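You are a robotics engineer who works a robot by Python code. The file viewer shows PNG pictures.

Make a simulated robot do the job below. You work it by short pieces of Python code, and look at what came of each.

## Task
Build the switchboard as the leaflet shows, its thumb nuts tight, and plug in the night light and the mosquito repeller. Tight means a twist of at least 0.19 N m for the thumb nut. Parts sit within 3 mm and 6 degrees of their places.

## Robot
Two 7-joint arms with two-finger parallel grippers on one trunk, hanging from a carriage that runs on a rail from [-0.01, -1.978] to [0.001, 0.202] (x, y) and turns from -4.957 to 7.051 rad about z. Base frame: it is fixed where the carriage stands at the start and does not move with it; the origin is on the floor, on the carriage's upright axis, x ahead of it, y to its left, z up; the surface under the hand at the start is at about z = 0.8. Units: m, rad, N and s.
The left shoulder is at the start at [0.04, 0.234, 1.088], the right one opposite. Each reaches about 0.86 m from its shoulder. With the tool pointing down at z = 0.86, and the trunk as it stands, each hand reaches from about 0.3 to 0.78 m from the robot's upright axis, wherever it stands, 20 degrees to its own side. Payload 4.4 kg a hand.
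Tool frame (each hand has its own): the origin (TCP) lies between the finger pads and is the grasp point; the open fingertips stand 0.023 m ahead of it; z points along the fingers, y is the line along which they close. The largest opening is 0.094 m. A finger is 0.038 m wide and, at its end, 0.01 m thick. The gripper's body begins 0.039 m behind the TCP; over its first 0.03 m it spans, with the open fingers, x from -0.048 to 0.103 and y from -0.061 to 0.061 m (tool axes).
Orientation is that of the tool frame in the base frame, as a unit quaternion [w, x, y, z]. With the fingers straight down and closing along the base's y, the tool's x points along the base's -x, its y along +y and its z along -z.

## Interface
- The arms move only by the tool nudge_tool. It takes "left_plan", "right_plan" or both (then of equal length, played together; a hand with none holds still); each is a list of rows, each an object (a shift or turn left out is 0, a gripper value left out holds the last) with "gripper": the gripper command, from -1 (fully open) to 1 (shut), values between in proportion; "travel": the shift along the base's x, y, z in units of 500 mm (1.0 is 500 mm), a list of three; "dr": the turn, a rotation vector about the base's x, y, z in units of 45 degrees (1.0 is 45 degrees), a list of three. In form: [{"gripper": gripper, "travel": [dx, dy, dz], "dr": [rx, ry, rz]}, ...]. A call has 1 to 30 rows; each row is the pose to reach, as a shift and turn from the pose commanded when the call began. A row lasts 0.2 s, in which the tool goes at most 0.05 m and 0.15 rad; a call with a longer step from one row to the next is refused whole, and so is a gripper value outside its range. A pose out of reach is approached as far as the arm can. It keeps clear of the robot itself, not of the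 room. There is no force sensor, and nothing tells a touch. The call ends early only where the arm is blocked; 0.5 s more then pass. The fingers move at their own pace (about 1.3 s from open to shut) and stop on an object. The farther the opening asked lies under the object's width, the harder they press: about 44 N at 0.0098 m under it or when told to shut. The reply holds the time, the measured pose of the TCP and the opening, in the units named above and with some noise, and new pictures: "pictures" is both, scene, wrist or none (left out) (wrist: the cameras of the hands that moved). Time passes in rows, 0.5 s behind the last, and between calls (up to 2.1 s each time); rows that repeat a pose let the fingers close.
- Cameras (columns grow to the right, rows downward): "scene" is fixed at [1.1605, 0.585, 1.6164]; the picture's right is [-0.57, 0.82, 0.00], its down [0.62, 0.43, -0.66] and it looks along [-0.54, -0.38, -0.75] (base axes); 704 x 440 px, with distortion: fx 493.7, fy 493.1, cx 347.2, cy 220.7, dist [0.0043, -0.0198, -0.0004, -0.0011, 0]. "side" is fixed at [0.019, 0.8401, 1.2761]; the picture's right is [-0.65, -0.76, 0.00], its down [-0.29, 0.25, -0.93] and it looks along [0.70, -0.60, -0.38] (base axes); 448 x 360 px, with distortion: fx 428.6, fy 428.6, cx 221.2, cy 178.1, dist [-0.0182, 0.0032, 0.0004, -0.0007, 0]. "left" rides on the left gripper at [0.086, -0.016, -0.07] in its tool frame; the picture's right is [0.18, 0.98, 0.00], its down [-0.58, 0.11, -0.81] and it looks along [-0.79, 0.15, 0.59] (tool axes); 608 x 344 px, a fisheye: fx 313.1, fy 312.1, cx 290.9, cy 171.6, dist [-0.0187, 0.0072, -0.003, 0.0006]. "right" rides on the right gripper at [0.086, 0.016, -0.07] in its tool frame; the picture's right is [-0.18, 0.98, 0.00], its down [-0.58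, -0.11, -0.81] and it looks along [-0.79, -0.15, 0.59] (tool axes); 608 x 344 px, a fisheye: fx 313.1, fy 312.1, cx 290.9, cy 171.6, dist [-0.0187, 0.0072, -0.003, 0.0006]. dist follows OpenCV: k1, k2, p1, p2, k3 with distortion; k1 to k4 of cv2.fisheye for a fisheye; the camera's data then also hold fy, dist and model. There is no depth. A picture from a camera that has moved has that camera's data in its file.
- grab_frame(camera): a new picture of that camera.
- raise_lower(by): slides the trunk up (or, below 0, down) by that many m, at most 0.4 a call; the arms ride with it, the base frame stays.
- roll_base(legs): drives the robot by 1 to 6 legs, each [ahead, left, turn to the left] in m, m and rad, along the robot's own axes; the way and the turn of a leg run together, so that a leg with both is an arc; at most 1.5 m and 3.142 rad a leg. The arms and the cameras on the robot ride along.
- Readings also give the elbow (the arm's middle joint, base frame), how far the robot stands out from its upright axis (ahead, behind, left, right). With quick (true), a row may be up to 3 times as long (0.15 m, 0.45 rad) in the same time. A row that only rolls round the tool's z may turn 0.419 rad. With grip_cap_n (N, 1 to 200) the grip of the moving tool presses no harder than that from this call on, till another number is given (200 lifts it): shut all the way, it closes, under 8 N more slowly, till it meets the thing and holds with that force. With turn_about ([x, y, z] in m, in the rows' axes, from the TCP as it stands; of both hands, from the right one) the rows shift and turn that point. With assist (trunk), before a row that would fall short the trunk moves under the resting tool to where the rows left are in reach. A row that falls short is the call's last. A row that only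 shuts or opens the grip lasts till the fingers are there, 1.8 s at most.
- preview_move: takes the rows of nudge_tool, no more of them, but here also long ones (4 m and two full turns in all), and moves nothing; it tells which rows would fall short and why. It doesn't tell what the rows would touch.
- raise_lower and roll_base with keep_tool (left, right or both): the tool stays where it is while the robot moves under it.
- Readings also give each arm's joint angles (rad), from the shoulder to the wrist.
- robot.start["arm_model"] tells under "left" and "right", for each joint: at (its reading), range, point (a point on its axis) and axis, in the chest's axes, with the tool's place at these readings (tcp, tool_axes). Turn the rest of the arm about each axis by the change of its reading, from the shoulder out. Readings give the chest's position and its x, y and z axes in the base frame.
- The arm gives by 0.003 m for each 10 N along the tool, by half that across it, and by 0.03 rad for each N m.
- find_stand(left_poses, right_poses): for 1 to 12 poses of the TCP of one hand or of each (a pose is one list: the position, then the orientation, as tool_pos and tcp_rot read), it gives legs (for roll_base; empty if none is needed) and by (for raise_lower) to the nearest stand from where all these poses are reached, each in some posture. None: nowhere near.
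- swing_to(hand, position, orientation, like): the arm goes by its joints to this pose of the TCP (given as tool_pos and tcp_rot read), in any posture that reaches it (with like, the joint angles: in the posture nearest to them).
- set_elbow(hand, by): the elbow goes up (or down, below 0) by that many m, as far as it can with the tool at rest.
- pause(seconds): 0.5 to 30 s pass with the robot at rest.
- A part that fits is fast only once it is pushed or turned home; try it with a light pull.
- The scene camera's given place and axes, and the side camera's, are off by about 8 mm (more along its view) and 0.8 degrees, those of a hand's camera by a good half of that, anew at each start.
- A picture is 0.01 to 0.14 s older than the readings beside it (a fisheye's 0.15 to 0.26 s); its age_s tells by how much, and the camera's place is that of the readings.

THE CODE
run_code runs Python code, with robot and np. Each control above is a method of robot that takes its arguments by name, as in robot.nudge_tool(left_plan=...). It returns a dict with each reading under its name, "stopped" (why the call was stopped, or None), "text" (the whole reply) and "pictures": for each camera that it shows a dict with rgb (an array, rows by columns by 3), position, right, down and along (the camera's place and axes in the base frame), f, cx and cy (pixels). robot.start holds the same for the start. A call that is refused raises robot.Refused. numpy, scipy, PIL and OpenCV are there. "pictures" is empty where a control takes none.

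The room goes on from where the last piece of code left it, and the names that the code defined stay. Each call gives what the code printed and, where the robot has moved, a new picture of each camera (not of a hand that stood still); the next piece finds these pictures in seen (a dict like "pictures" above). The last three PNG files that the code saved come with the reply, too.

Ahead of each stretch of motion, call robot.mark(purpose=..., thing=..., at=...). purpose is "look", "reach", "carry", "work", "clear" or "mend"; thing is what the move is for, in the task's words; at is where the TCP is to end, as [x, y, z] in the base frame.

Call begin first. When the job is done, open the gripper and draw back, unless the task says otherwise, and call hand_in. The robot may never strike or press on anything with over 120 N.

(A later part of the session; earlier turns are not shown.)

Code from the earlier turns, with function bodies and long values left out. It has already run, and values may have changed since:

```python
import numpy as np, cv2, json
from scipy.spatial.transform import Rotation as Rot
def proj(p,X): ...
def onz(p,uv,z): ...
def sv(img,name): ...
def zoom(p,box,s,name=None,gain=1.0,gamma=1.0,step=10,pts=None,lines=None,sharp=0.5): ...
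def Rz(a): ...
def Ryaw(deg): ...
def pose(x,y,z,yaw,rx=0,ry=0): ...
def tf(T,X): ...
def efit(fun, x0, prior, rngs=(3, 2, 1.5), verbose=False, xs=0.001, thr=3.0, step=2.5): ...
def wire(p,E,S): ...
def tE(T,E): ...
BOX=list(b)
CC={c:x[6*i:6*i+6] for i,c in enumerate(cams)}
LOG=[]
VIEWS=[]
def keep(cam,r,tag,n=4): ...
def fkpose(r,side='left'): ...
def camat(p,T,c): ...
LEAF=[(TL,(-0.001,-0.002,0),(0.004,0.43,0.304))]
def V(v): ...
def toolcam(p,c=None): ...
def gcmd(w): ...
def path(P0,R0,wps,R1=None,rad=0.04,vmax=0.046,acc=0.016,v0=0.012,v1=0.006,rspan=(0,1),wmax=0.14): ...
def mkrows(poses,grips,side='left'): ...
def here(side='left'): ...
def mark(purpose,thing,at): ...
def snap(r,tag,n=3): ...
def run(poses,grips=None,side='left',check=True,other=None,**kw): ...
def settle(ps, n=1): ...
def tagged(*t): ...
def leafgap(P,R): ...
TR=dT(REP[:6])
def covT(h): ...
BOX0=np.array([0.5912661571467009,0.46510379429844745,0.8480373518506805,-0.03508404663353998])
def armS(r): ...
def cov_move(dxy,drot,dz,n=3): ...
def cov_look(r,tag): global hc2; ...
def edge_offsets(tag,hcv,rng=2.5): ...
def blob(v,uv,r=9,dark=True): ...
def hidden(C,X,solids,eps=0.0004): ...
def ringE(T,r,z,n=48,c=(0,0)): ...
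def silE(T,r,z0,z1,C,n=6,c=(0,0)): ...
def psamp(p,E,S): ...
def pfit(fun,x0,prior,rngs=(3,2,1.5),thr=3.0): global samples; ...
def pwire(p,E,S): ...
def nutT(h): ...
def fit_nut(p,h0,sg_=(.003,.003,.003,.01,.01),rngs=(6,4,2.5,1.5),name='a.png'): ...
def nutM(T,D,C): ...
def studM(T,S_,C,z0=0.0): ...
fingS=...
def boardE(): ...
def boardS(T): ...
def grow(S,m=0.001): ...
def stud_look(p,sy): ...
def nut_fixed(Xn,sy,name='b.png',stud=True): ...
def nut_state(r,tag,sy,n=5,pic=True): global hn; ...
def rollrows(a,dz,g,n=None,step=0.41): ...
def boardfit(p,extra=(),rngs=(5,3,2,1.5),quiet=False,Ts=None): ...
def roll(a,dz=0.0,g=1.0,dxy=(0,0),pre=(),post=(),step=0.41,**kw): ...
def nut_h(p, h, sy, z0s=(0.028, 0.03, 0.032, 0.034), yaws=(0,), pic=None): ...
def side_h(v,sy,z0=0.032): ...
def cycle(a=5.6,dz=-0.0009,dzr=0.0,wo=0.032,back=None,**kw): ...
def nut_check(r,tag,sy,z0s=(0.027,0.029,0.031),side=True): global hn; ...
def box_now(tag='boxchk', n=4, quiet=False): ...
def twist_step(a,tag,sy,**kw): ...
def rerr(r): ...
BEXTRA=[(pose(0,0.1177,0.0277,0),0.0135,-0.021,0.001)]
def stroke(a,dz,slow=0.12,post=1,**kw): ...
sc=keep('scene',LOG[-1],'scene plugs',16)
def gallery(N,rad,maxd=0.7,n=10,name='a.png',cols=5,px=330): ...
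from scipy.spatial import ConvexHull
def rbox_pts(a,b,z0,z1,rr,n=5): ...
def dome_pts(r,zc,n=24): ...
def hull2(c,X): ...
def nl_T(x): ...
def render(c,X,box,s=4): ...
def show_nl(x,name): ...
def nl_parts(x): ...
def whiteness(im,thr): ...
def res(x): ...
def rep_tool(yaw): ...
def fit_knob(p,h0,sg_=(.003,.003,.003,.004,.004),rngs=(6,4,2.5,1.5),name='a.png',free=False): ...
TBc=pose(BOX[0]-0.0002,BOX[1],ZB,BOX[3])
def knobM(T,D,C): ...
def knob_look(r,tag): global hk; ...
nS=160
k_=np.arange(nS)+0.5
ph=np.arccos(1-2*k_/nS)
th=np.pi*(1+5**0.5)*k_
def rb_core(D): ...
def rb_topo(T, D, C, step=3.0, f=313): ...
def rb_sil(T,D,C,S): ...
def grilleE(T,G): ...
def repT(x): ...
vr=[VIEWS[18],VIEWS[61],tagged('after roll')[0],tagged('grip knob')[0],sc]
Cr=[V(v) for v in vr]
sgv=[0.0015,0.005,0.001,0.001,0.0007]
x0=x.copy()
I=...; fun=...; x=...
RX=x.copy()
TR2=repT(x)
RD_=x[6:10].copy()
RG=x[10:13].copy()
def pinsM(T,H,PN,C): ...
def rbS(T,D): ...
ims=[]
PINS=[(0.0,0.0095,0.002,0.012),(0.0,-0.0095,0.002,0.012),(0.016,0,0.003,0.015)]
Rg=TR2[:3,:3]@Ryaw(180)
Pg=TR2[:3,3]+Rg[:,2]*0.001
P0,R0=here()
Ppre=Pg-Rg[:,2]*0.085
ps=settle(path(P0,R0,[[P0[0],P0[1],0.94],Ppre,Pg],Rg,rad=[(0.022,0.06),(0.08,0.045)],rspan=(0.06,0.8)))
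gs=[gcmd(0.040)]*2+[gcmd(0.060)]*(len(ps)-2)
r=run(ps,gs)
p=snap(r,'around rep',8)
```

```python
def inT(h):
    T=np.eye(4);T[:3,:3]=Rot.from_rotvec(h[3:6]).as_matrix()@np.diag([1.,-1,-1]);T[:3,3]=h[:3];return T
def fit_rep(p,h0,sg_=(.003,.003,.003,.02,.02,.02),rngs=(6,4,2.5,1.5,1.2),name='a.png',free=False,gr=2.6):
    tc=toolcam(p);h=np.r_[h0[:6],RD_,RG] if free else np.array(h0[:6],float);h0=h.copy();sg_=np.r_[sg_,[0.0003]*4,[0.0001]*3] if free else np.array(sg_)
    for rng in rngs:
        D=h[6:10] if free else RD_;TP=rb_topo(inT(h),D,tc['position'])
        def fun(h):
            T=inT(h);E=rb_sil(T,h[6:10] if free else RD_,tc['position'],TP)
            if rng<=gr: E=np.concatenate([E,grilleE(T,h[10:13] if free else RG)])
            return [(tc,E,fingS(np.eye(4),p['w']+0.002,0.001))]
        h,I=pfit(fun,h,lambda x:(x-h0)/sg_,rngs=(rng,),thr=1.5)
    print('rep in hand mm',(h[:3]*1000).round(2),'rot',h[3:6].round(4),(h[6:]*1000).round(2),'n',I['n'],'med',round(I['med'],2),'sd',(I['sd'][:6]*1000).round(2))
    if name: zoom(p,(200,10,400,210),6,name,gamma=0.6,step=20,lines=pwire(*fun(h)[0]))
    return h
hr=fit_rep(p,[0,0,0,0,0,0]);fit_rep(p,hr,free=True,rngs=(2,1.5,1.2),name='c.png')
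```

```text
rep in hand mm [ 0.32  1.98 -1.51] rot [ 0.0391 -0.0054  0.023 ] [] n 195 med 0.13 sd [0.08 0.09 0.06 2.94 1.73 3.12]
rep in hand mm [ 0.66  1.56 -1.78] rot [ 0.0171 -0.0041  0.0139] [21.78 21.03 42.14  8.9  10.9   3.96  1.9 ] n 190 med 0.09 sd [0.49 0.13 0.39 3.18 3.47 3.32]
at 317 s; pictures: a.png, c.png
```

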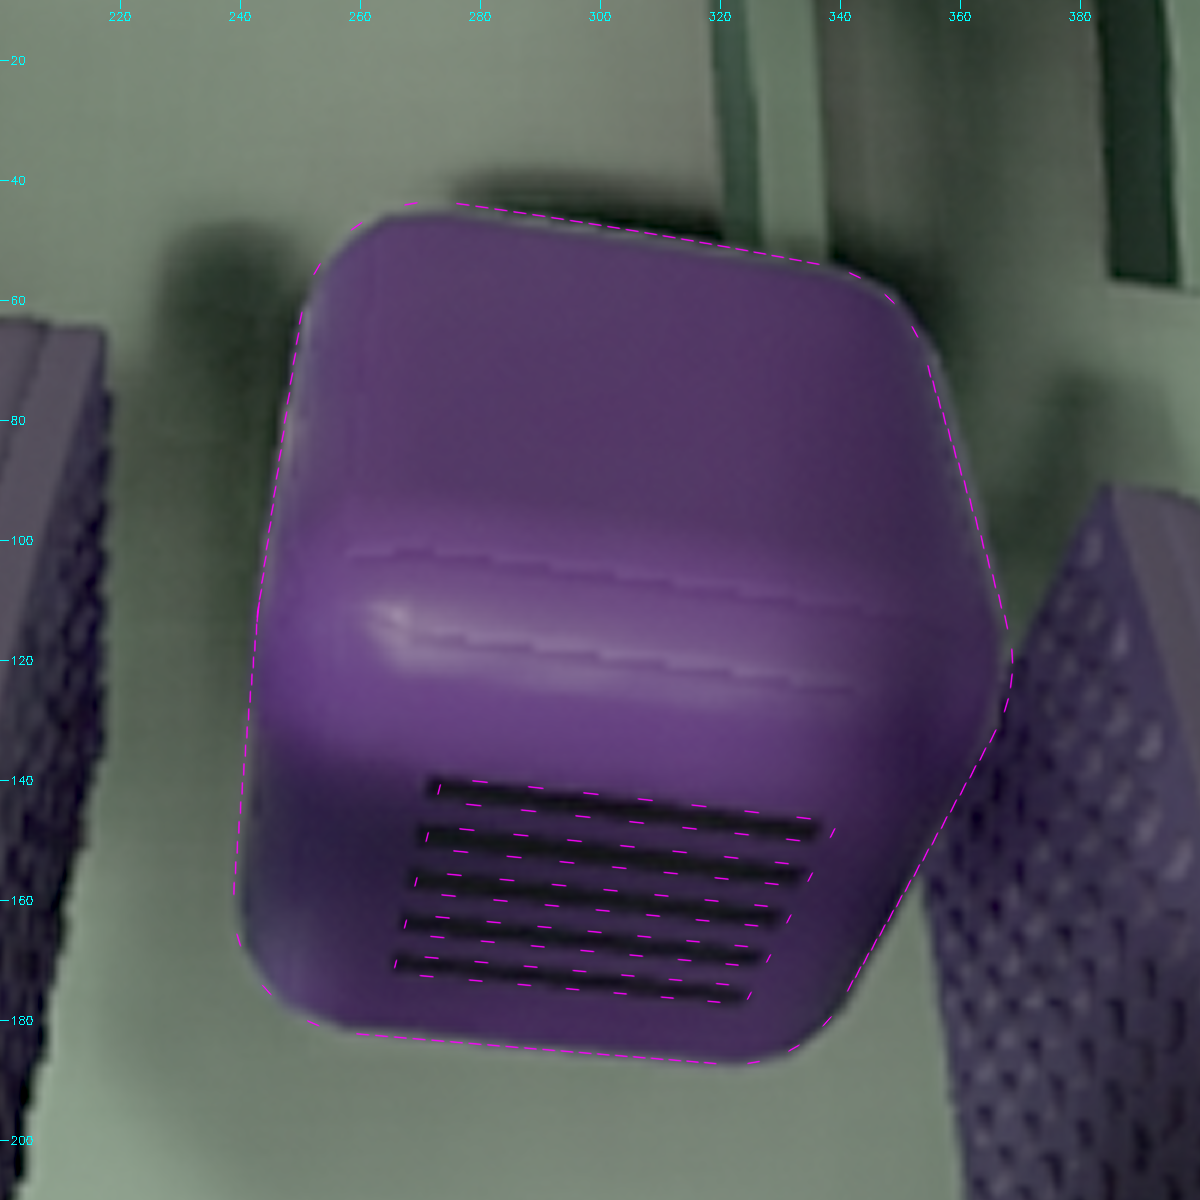

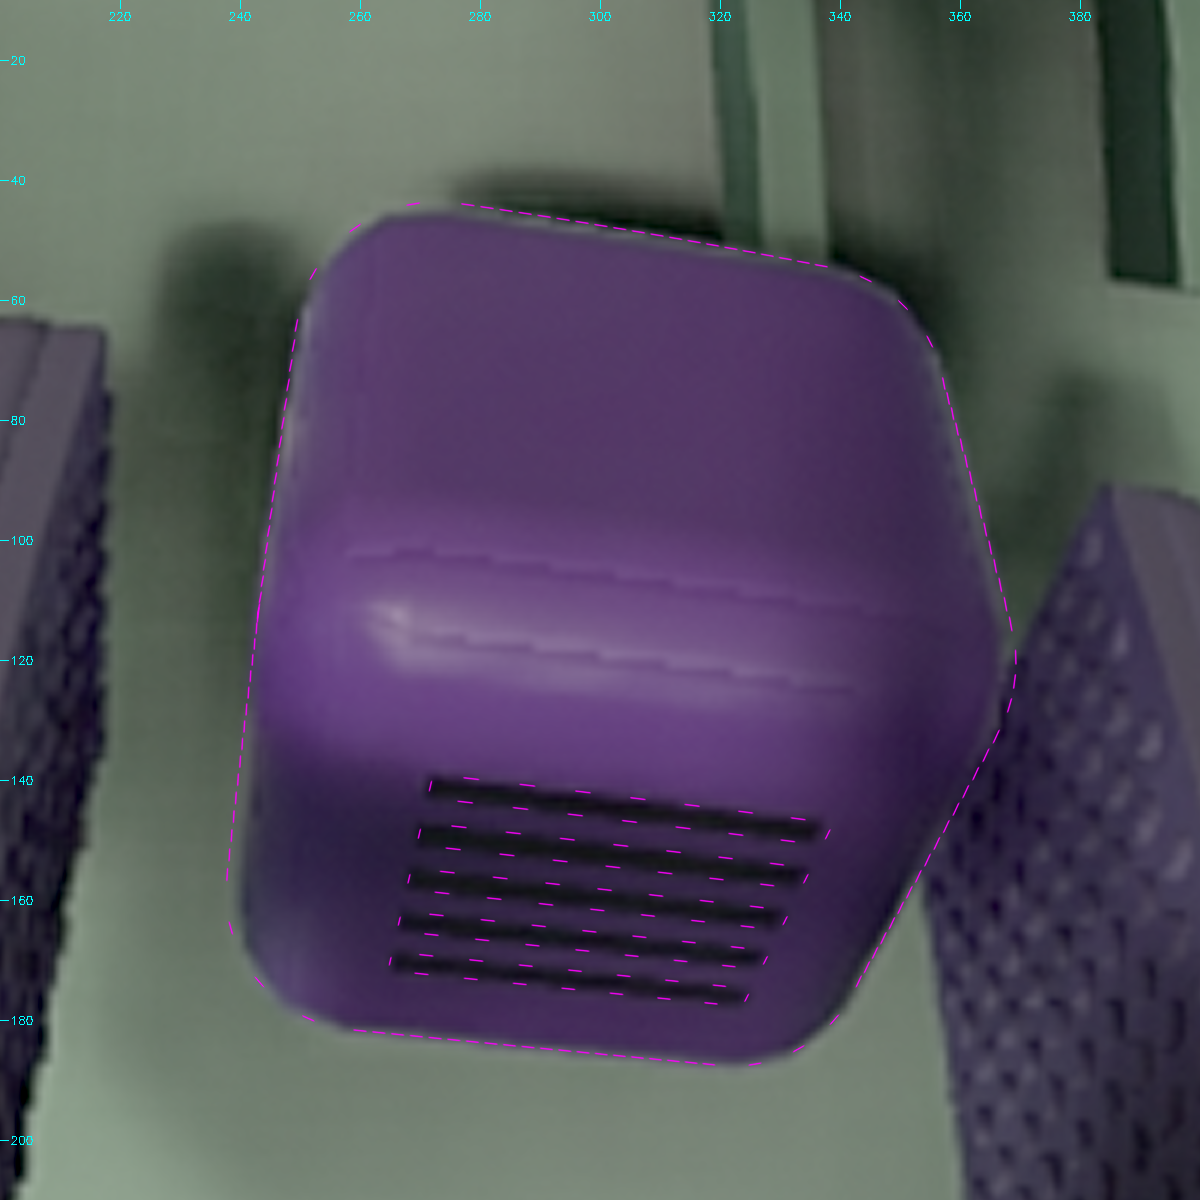

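```python
P0,R0=here();P1=P0+R0@np.array([0.0004,0.001,0.0])
mark('reach','mosquito repeller',P1)
r=run([(P1,R0),(P1,R0)],[gcmd(0.050),1.0])
p=snap(r,'grip rep',8)
RD_=np.array([0.0218,0.0211,0.0421,0.0088])
hr=fit_rep(p,[0.0002,0,-0.0017,0,0,0],sg_=(.002,.0003,.002,.003,.02,.003),rngs=(3,2,1.5,1.2),free=True,gr=3)
```

```text
2 rows | stopped None | t 317.8 | pos [0.7057, -0.1105, 0.8509] err mm [-0.4 -2.1  0.4] rot err [-0.001 -0.002 -0.004] w 0.0409 
   q [0.438, 1.354, -0.501, 1.96, -2.267, 1.319, 1.105] el [0.4995, 0.2147, 0.9854] chest z 1.0601
rep in hand mm [ 0.46 -0.11 -2.04] rot [ 0.0017 -0.0053  0.0017] [22.01 21.14 42.05  9.41 10.84  3.94  1.91] n 193 med 0.08 sd [0.47 0.1  0.37 2.05 3.76 2.32]
at 318 s; pictures: scene, left, side, a.png
```

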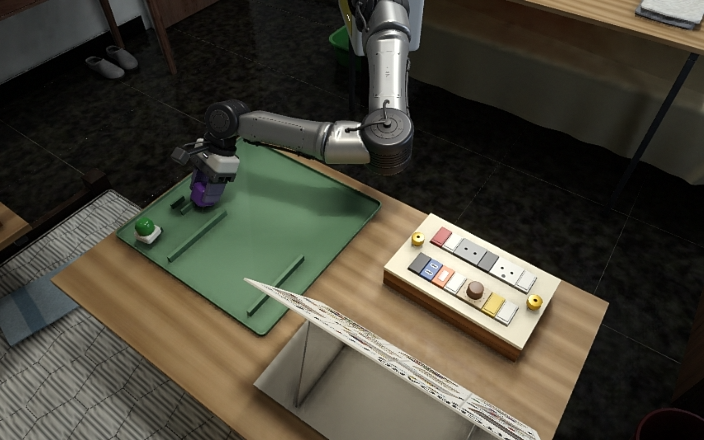

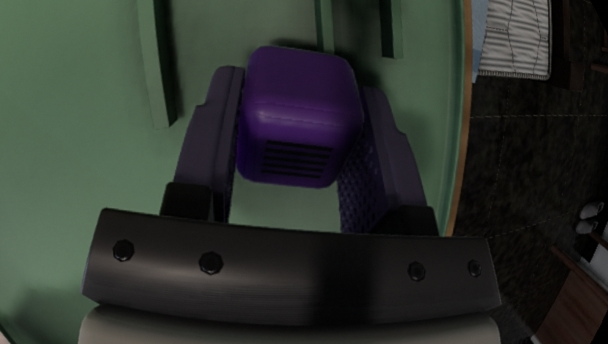

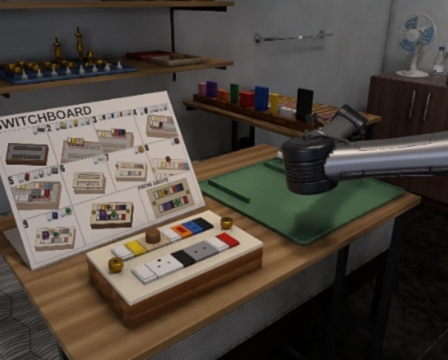

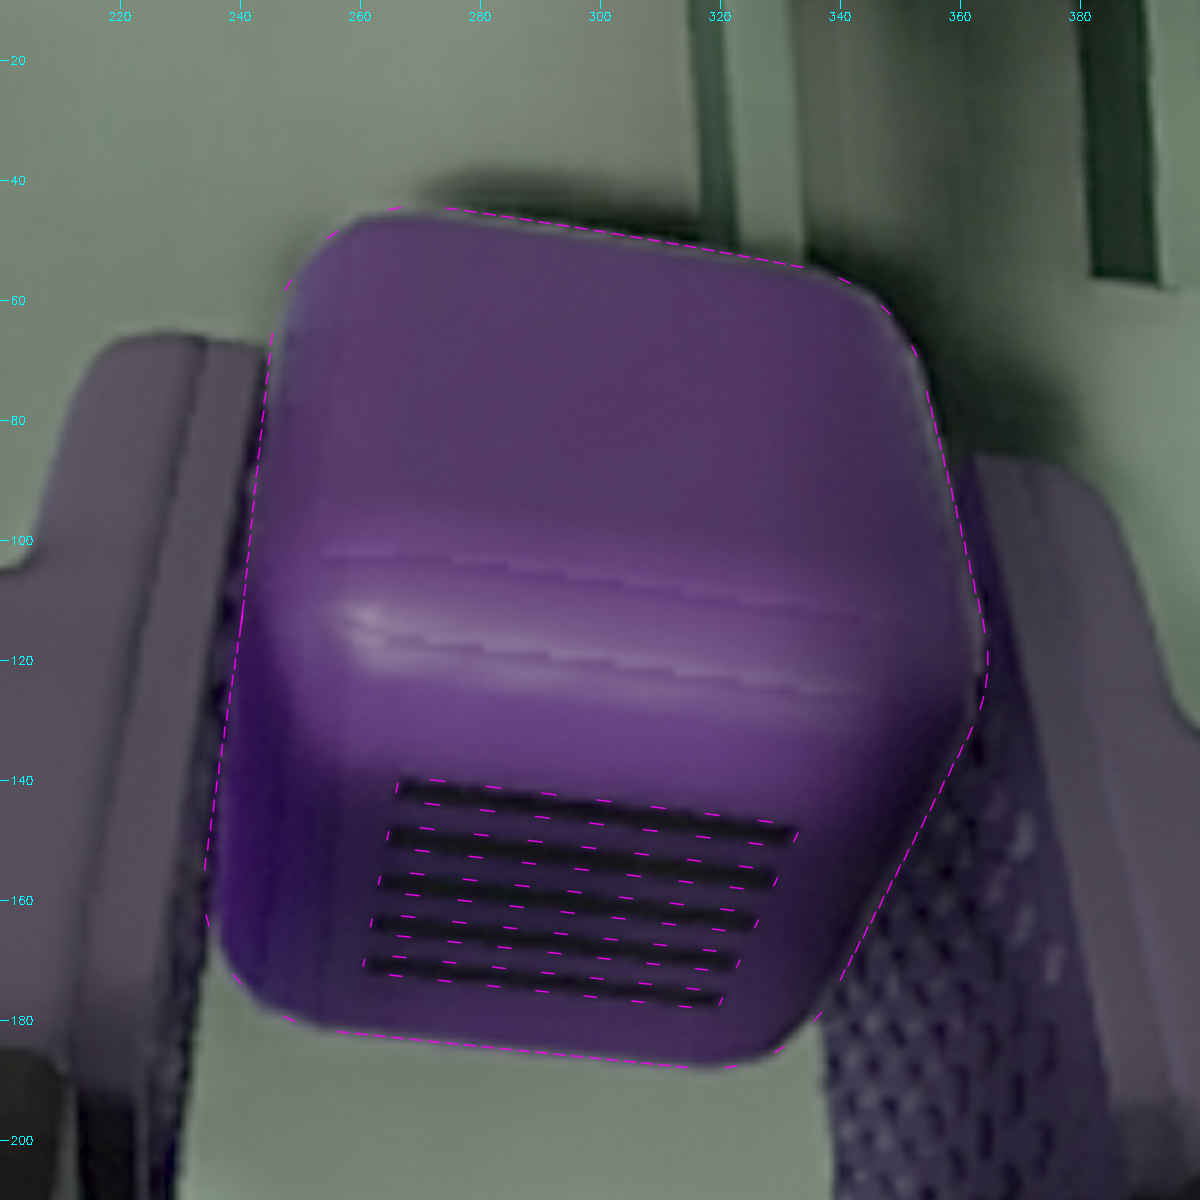

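```python
RD_=hr[6:10].copy();RG=hr[10:13].copy();hr=hr[:6].copy()
WS=tf(TBc,np.array([-0.040,0.050,0.0132]));Rg=Rz(BOX[3])@Ryaw(180);Ph=WS+[0,0,0.080]-Rg@np.r_[hr[:2],0];P0,R0=here()
ps=settle(path(P0,R0,[[P0[0],P0[1],0.955],[Ph[0],Ph[1],0.958],Ph],Rg,rad=[(0.06,0.09),(0.06,0.016)],rspan=(0.06,0.7)),2)
print(len(ps),min(leafgap(*p).min() for p in ps if p[0][1]>0.1));print(np.array([p[0] for p in ps]).round(3))
mark('carry','mosquito repeller',Ph);r=run(ps,1.0)
p=snap(r,'hover wsock',8);hr=fit_rep(p,hr,sg_=(.001,.0003,.001,.003,.01,.003),rngs=(2,1.5,1.2),name=None)
tc=toolcam(p);Tb,L=boardfit(p,grow(rbS(inT(hr),RD_),0.003))
zoom(p,(0,0,608,260),2.6,'a.png',gamma=0.7,step=20,lines=wire(*L))
zoom(p,(230,0,370,90),11,'b.png',gamma=0.7,step=10)
```

```text
21 0.1541
[[ 0.706 -0.108  0.87 ]
 [ 0.706 -0.108  0.904]
 [ 0.701 -0.086  0.94 ]
 [ 0.691 -0.045  0.954]
 [ 0.68  -0.002  0.956]
 [ 0.669  0.041  0.956]
 [ 0.659  0.085  0.956]
 [ 0.648  0.128  0.956]
 [ 0.637  0.171  0.956]
 [ 0.627  0.215  0.957]
 [ 0.616  0.258  0.957]
 [ 0.606  0.301  0.957]
 [ 0.595  0.345  0.957]
 [ 0.584  0.388  0.957]
 [ 0.574  0.431  0.958]
 [ 0.565  0.467  0.958]
 [ 0.558  0.495  0.956]
 [ 0.554  0.512  0.949]
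 [ 0.553  0.516  0.942]
 [ 0.553  0.517  0.941]
 [ 0.553  0.517  0.941]]
21 rows | stopped None | t 322.2 | pos [0.5519, 0.5153, 0.9411] err mm [-0.7 -1.3  0.5] rot err [ 0.004 -0.004 -0.005] w 0.0409 
   q [1.054, 2.293, -1.628, 1.145, -1.065, 1.314, -0.468] el [0.2705, 0.3575, 1.1701] chest z 1.0593
rep in hand mm [ 0.74 -0.1  -2.29] rot [ 0.0012 -0.0269  0.003 ] [] n 190 med 0.1 sd [0.08 0.05 0.06 2.08 2.35 2.2 ]
board d mm [-0.31 -0.29 -0.38] rad [-0.0009 -0.0103 -0.0088] inl 353 n 515 med 0.25 sd [0.08 0.04 0.04 0.39 0.74 0.45]
at 322 s; pictures: scene, left, side, a.png, b.png
```

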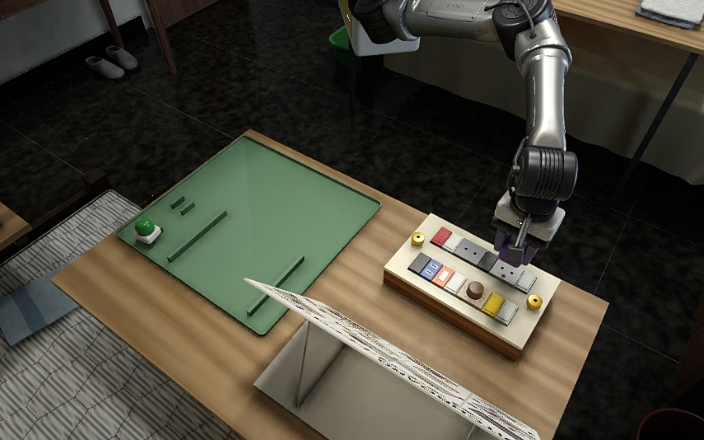

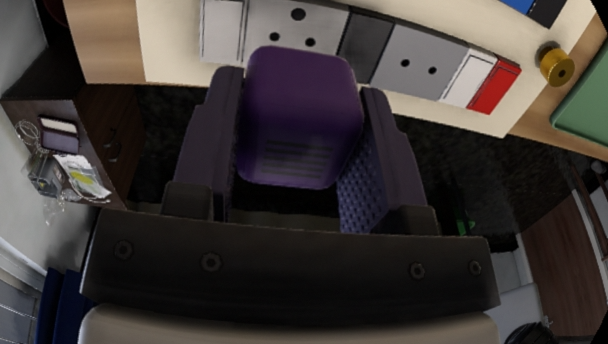

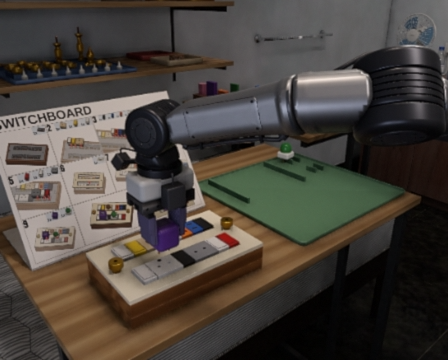

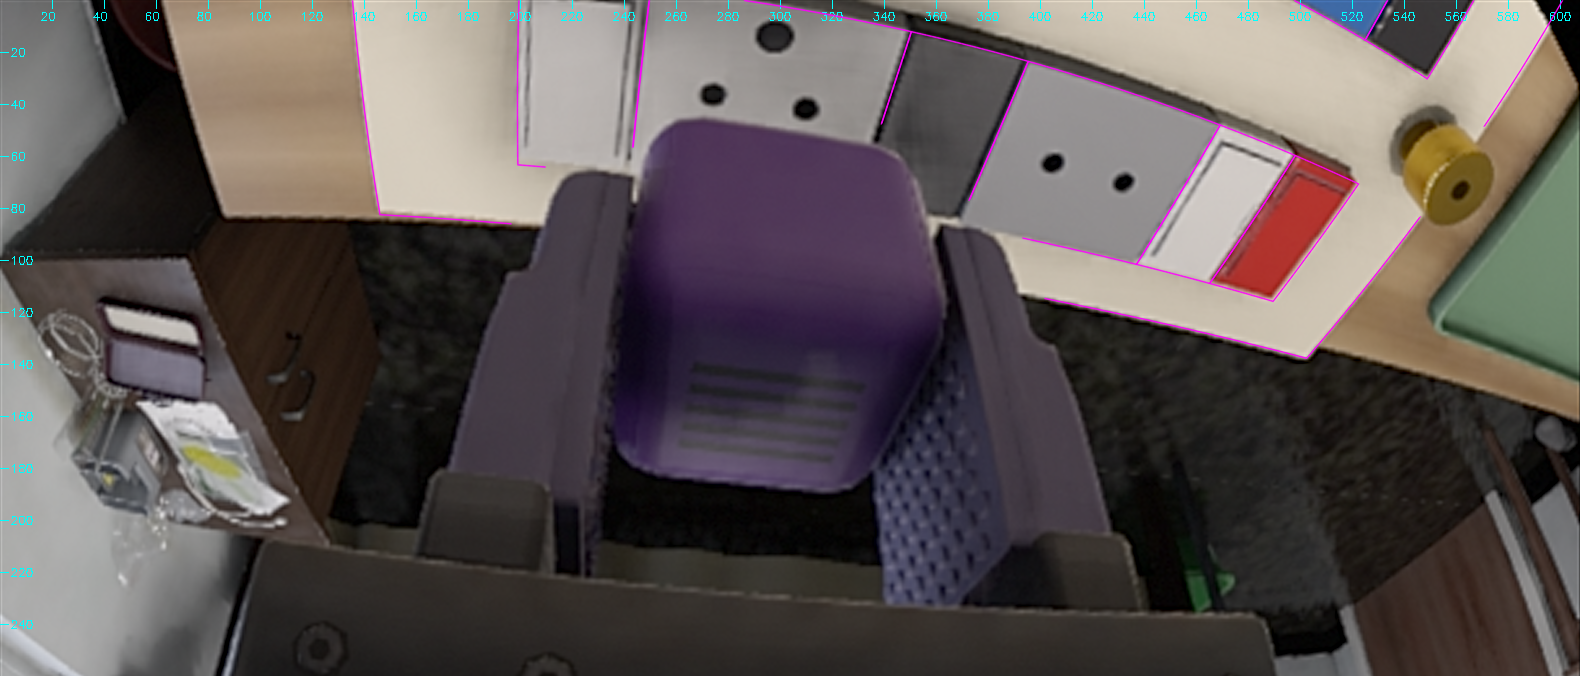

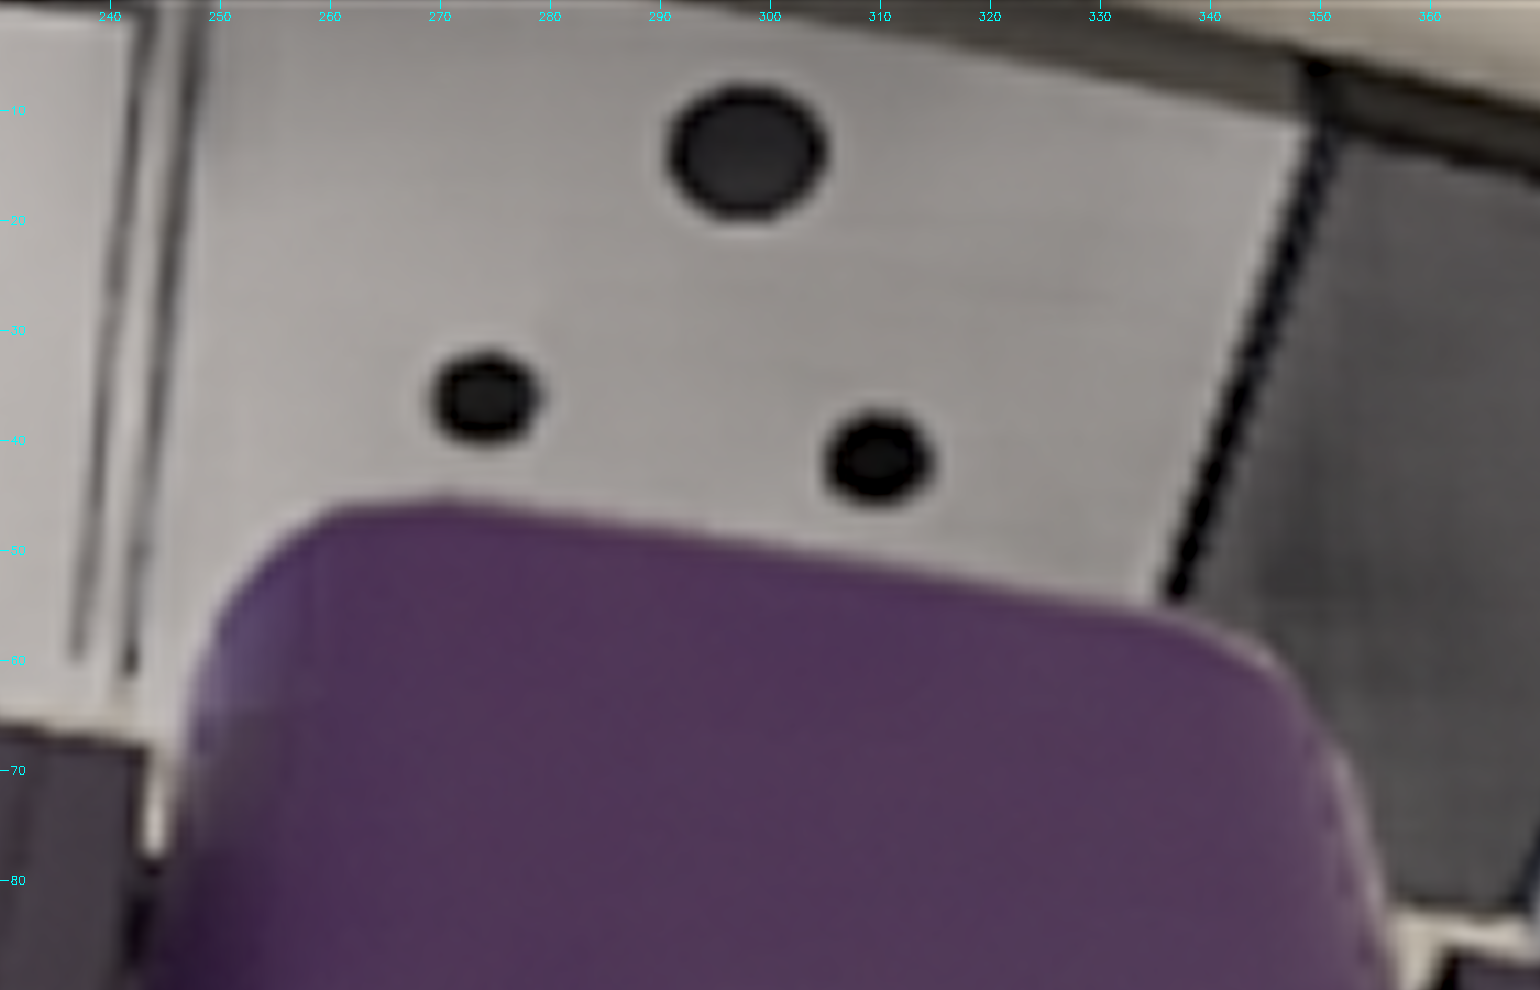

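```python
hr=np.array([0.0005,-0.0001,-0.00205,0.001,-0.008,0.002])
def holes_tool(p,Tb,qs,r=8):
    cb=camat(p,np.linalg.inv(Tb),CC['left']);out=[]
    for q_ in qs:
        u=proj(cb,np.r_[q_,0.0132])[0]
        for i in range(4): u=blob(p,u,r)
        out.append(onz(cb,u,0.0132)[0])
    return np.array(out)
Hh=holes_tool(p,Tb,[(-0.04,0.0595),(-0.04,0.0405),(-0.04,-0.0155),(-0.04,-0.0345)],6);He=holes_tool(p,Tb,[(-0.024,0.05)],9);print((Hh*1000).round(2),(He*1000).round(2))
M=np.linalg.inv(Tb)@inT(hr);print('pins in box',(tf(M,np.array([[0,0.0095,-0.054],[0,-0.0095,-0.054]]))*1000).round(2),'rot',Rot.from_matrix(M[:3,:3]).as_rotvec().round(4),'TCP',(np.linalg.inv(Tb)[:3,3]*1000).round(2))
def fixed_board(v,SA):
    # local correction of a fixed camera against the board
    C=V(v);Eb=boardE()
    def fun(x):
        T=pose(*BOX0);T=T.copy();T[:3,3]+=C['right']*x[0]+C['down']*x[1];return [(C,tE(T,Eb),boardS(T)+SA+[(T@s[0],)+tuple(s[1:]) for s in BEXTRA])]
    x,I=efit(fun,np.zeros(2),lambda x:x/0.003,rngs=(1.5,1.2,1.0),step=1.5);T=pose(*BOX0);T[:3,3]+=C['right']*x[0]+C['down']*x[1];print(v['cam'],'board shift',(x*1000).round(2),I['n']);return C,T
def rep_fixed(M,Tb,name='b.png'):
    ims=[]
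    for cam in('scene','side'):
        v=keep(cam,LOG[-1],'rep '+cam,14);C,T0=fixed_board(v,armS(LOG[-1])+LEAF+grow(rbS(pose(*BOX0)@M,RD_),0.004));Tt=T0@np.linalg.inv(Tb)
        Sf=fingS(Tt,LOG[-1]['left_width']+0.001,0.0015)+[(Tt,(-0.05,-0.063,-0.16),(0.05,0.063,-0.035)),(Tt,(0.03,-0.04,-0.115),(0.12,0.005,-0.055))];TP=rb_topo(T0@M,RD_,C['position'],step=1.0,f=C['f'])
        def fun(x):
            T=T0@M;T[:3,3]+=C['right']*x[0]+C['down']*x[1];return [(C,rb_sil(T,RD_,C['position'],TP),Sf)]
        x,I=pfit(fun,np.zeros(2),lambda x:x/0.003,rngs=(1.5,1.0),thr=2);print(cam,'rep shift right,down',(x*1000).round(2),I['n'],(I['sd']*1000).round(2))
        Ep,Sp=pinsM(T0@M,RD_[2],PINS[:2],C['position']);u=proj(C,tf(T0@M,np.array([0,0,-0.045])))[0]
        Eh=np.concatenate([ringE(T0,0.0026,0.0132,10,c=h[:2]) for h in Hh[:2]]);Sb=rbS(T0@M,RD_)
        ims.append(zoom(v,(int(u[0])-26,int(u[1])-28,int(u[0])+26,int(u[1])+24),16,gamma=0.6,step=10,lines=pwire(*fun(np.zeros(2))[0])+pwire(C,Ep,Sp+Sf+Sb)+pwire(C,Eh,Sp+Sf+Sb)))
    sv(np.hstack(ims),name)
rep_fixed(M,Tb)
```

```text
[[-39.6   60.03  13.2 ]
 [-39.69  41.03  13.2 ]
 [-40.09 -15.09  13.2 ]
 [-40.12 -34.1   13.2 ]] [[-24.29  50.37  13.2 ]]
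pins in box [[-39.64  59.29  40.5 ]
 [-39.85  40.29  40.47]] rot [ 0.0019 -0.0024 -0.0108] TCP [-40.35  49.59  92.43]
scene board shift [ 0.55 -0.08] 688
scene rep shift right,down [0. 0.] 0 [3. 3.]
side board shift [-0.39 -0.57] 498
side rep shift right,down [1.21 1.31] 45 [0.15 0.14]
at 322 s; pictures: b.png
```

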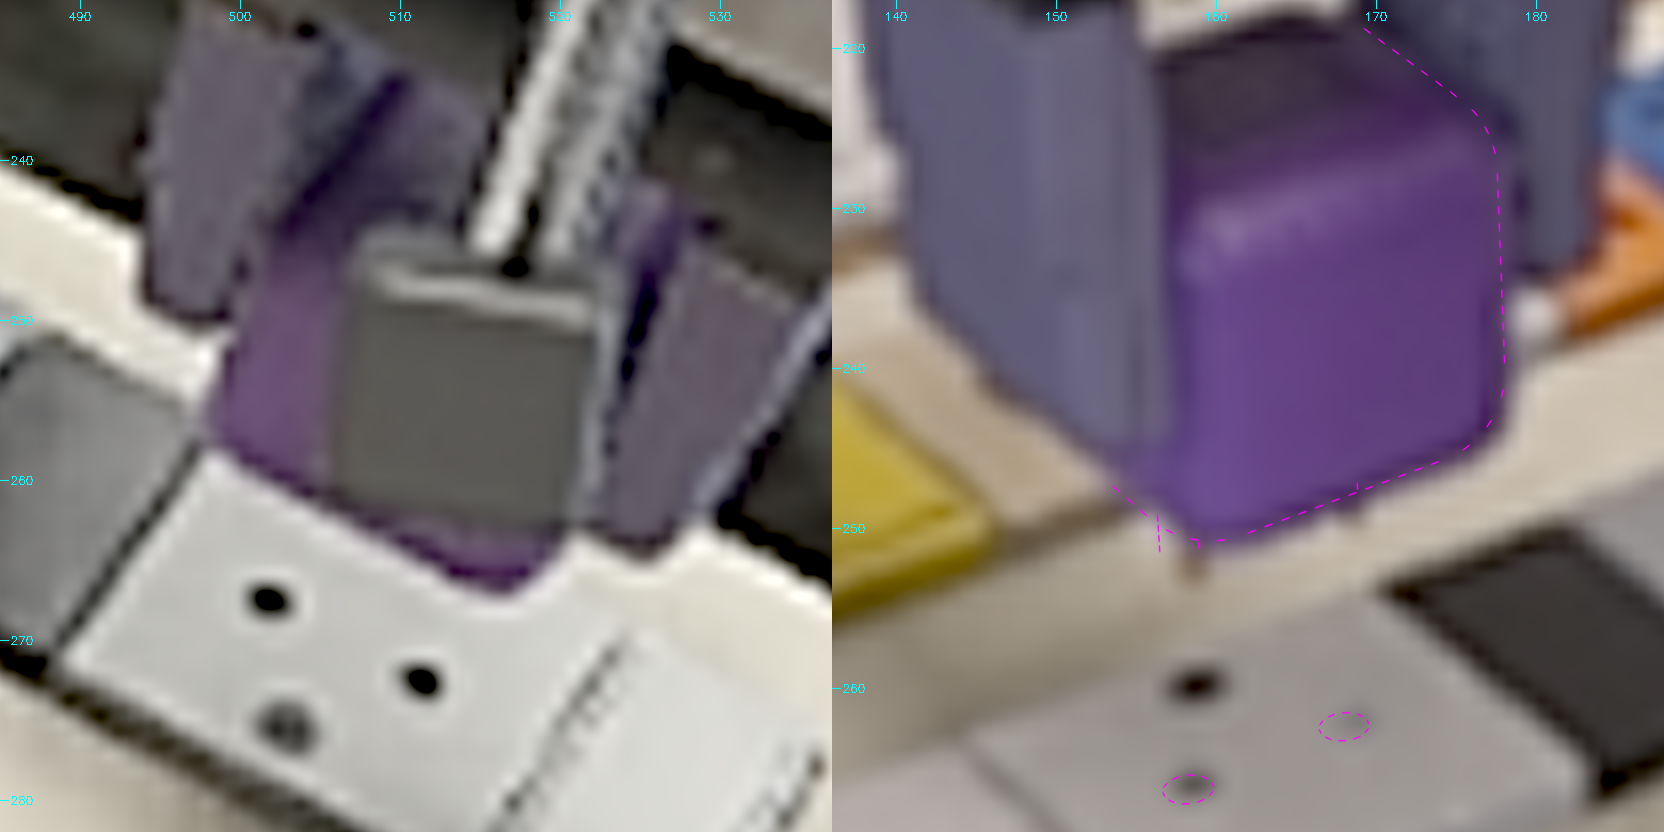

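```python
P0,R0=here();R1=Rot.from_rotvec([-0.002,0.003,0.008]).as_matrix()@R0;P1=P0+Rz(BOX[3])@np.array([0.0011,0.0007,0]);dzz=0.0235
ps=[(np.r_[P1[:2],P0[2]-d],R1) for d in (0.008,0.018,dzz-0.0007,dzz,dzz)]
mark('carry','mosquito repeller',ps[-1][0]);r=run(ps,1.0);print(fkpose(r)[0])
p=snap(r,'near wsock',8);tc=toolcam(p);Tb,L=boardfit(p,grow(rbS(inT(hr),RD_),0.003))
zoom(p,(0,0,608,260),2.6,'a.png',gamma=0.7,step=20,lines=wire(*L))
He=holes_tool(p,Tb,[(-0.024,0.05)],10);Hg=holes_tool(p,Tb,[(-0.04,-0.0155),(-0.04,-0.0345)],6);print((He*1000).round(2),(Hg*1000).round(2))
M=np.linalg.inv(Tb)@inT(hr);print('pins in box',(tf(M,np.array([[0,0.0095,-0.054],[0,-0.0095,-0.054]]))*1000).round(2),'rot',Rot.from_matrix(M[:3,:3]).as_rotvec().round(4),'TCP',(np.linalg.inv(Tb)[:3,3]*1000).round(2))
rep_fixed(M,Tb);zoom(VIEWS[-1],(148,252,180,274),45,'c.png',gamma=0.6,step=2,sharp=0.3)
```

```text
5 rows | stopped None | t 323.4 | pos [0.5534, 0.5169, 0.9173] err mm [-0.3 -0.3  0.2] rot err [ 0.    -0.001 -0.005] w 0.0409 
   q [1.11, 2.272, -1.679, 1.14, -1.093, 1.295, -0.452] el [0.2764, 0.3607, 1.1568] chest z 1.0618
[0.5515 0.5159 0.9181]
board d mm [ 0.35 -0.59 -1.06] rad [ 0.0001 -0.0083 -0.0068] inl 427 n 590 med 0.29 sd [0.04 0.03 0.04 0.34 0.45 0.32]
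[[-24.75  50.21  13.2 ]] [[-40.16 -15.15  13.2 ]
 [-40.21 -34.18  13.2 ]]
pins in box [[-39.55  59.53  17.07]
 [-39.57  40.53  17.09]] rot [-0.0012  0.0027 -0.0008] TCP [-39.91  49.99  69.03]
scene board shift [ 0.55 -0.02] 630
scene rep shift right,down [0. 0.] 0 [3. 3.]
side board shift [-0.59 -0.59] 396
side rep shift right,down [1.13 1.86] 43 [0.21 0.19]
at 323 s; pictures: scene, left, side, a.png, b.png, c.png
```

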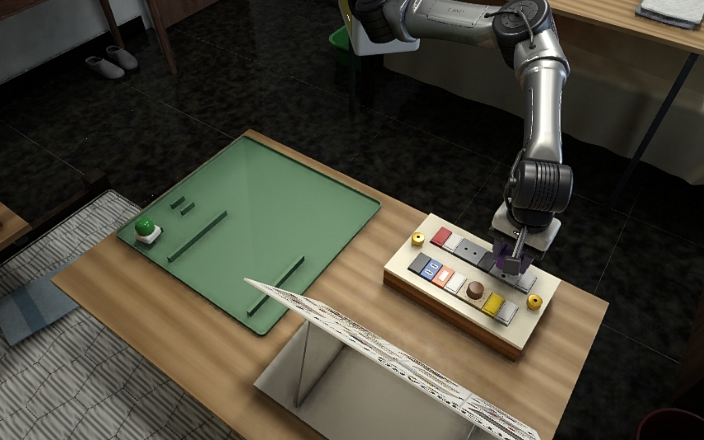

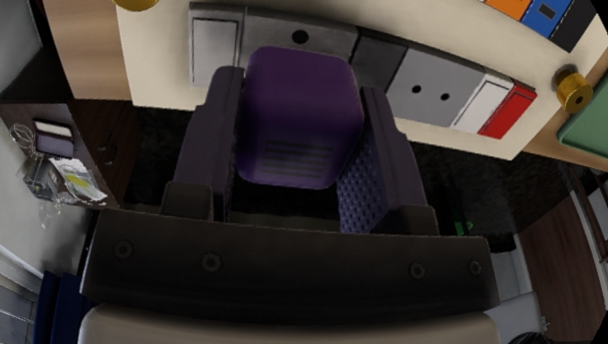

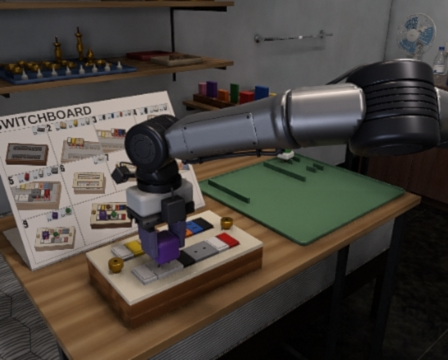

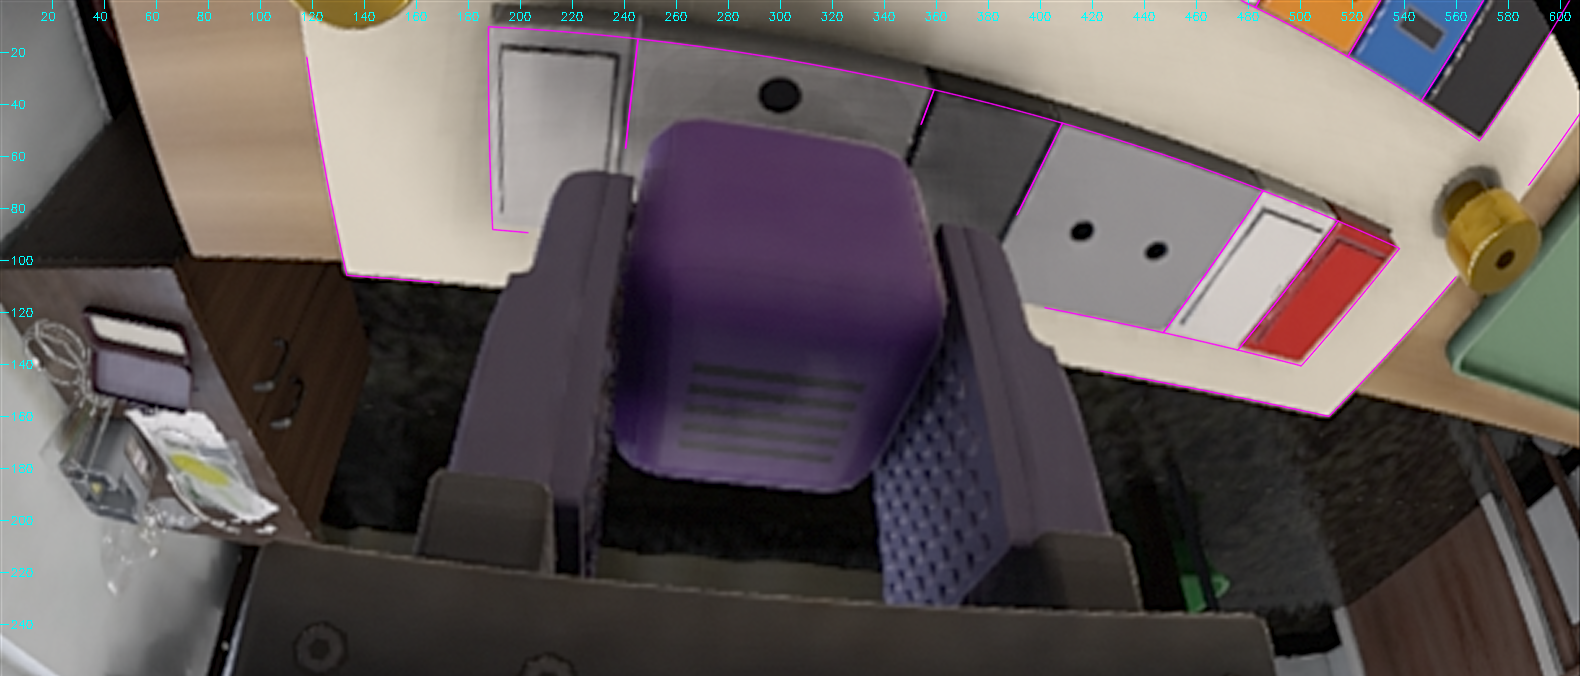

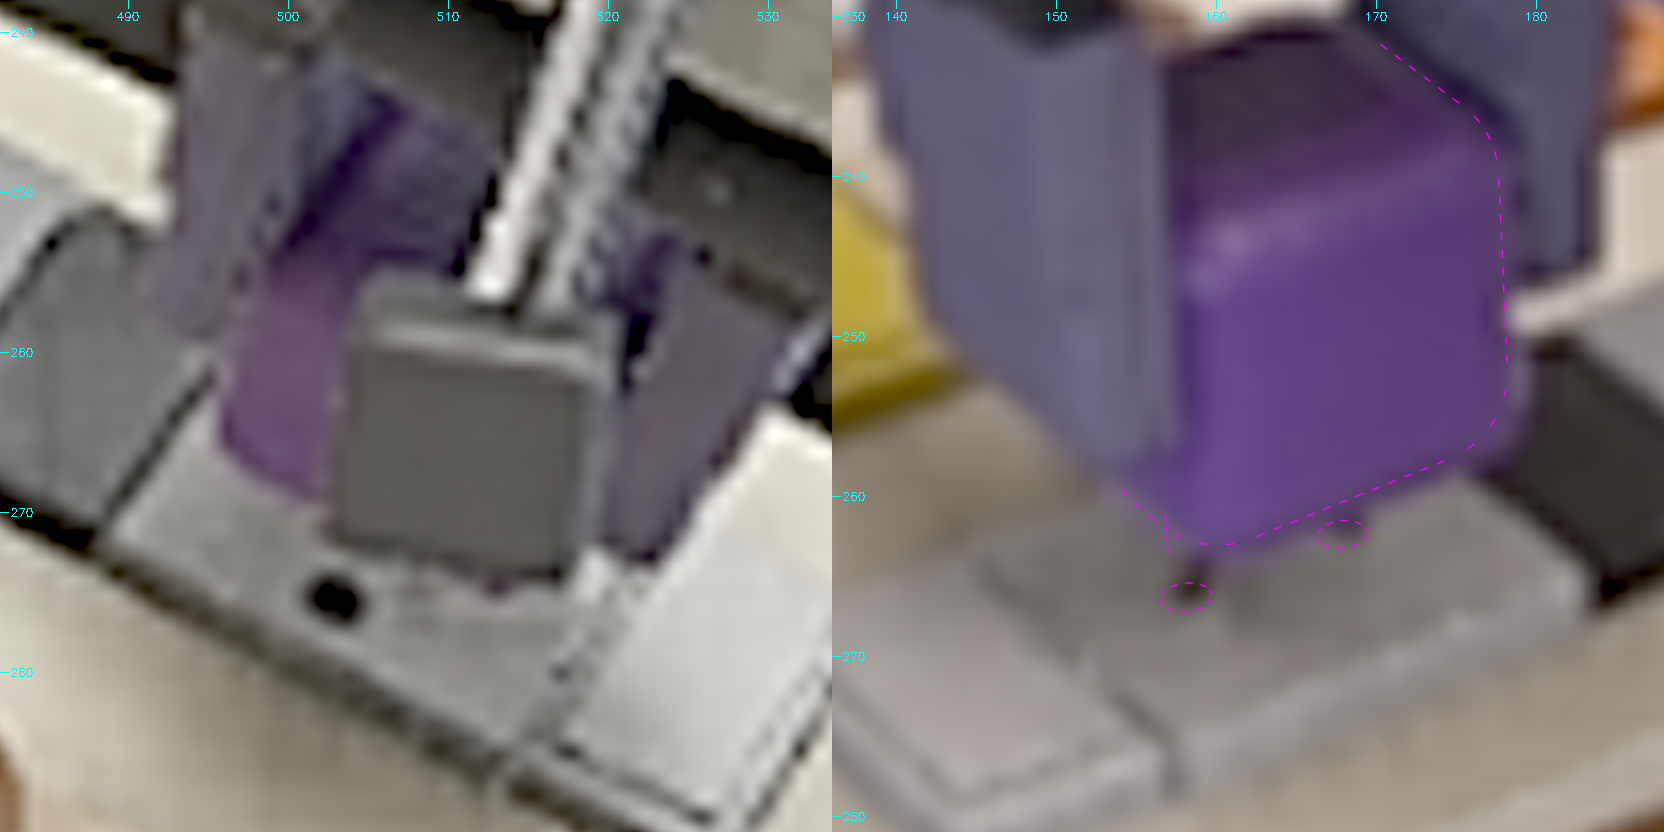

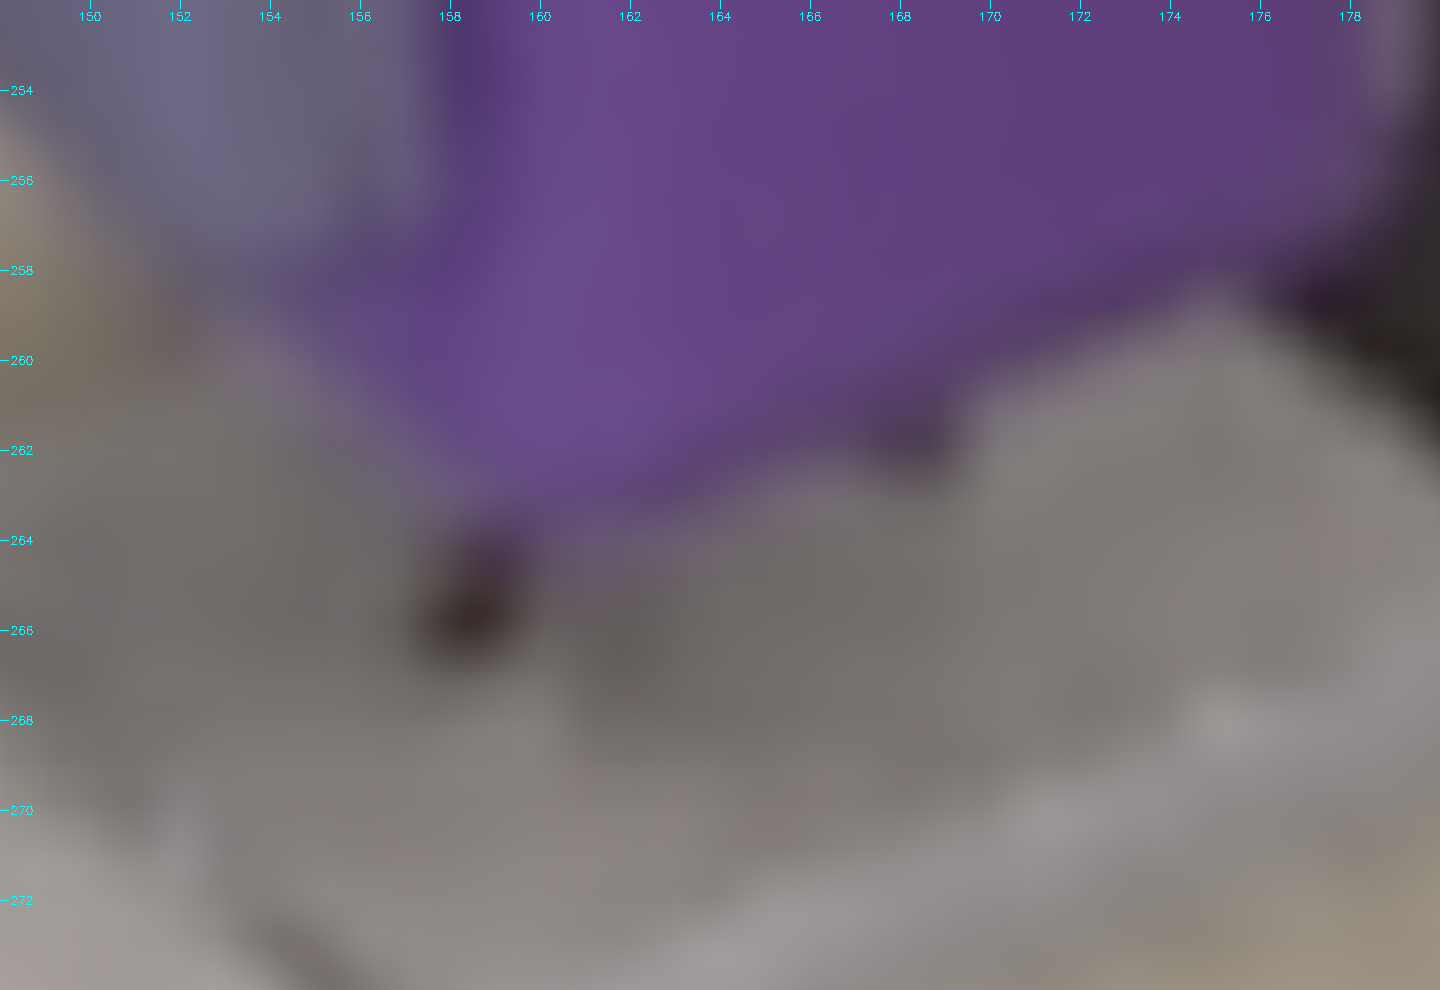

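```python
P0,R0=here();P1=P0+Rz(BOX[3])@np.array([0.0008,0.0003,0]);z0k=fkpose(LOG[-1])[0][2]
ps=[(np.r_[P1[:2],P0[2]-d],R0) for d in (0.0003,0.002,0.0045,0.007,0.0075)]
mark('work','mosquito repeller',np.r_[P1[:2],P0[2]-0.0145]);r=run(ps,1.0);print(fkpose(r)[0],'sank',z0k-fkpose(r)[0][2])
def rep_look(r,tag):
    p=snap(r,tag,6);h=fit_rep(p,hr,sg_=(.0005,.0003,.002,.003,.01,.003),rngs=(3,2,1.5,1.2),name=None);Tb,L=boardfit(p,grow(rbS(inT(h),RD_),0.003))
    zoom(p,(0,0,608,260),2.6,'a.png',gamma=0.7,step=20,lines=wire(*L));M=np.linalg.inv(Tb)@inT(h)
    print('rep bottom in box',(tf(M,np.array([0,0,-RD_[2]]))*1000).round(2),'rot',Rot.from_matrix(M[:3,:3]).as_rotvec().round(4),'TCP',(np.linalg.inv(Tb)[:3,3]*1000).round(2));rep_fixed(M,Tb);return M
M=rep_look(r,'enter wsock')
```

```text
5 rows | stopped None | t 324.5 | pos [0.5544, 0.5158, 0.9096] err mm [-0.2 -1.7 -0. ] rot err [ 0.    -0.001 -0.005] w 0.0409 
   q [1.119, 2.264, -1.695, 1.134, -1.094, 1.285, -0.454] el [0.2778, 0.3614, 1.1512] chest z 1.0618
[0.5523 0.5168 0.9115] sank 0.006641610456798008
rep in hand mm [ 1.45 -0.44 -2.85] rot [ 0.0008 -0.0206  0.0013] [] n 176 med 0.11 sd [0.08 0.06 0.06 2.04 2.29 2.39]
board d mm [ 0.27 -0.3   0.8 ] rad [-0.0012 -0.0085 -0.0067] inl 405 n 609 med 0.3 sd [0.04 0.04 0.03 0.34 0.44 0.34]
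rep bottom in box [-38.23  51.02  25.06] rot [-0.0002  0.015  -0.0001] TCP [-39.03  50.58  64.24]
scene board shift [ 0.54 -0.02] 619
scene rep shift right,down [0. 0.] 0 [3. 3.]
side board shift [-0.62 -0.6 ] 374
side rep shift right,down [1.85 2.42] 35 [0.29 0.32]
at 325 s; pictures: scene, left, side, a.png, b.png
```

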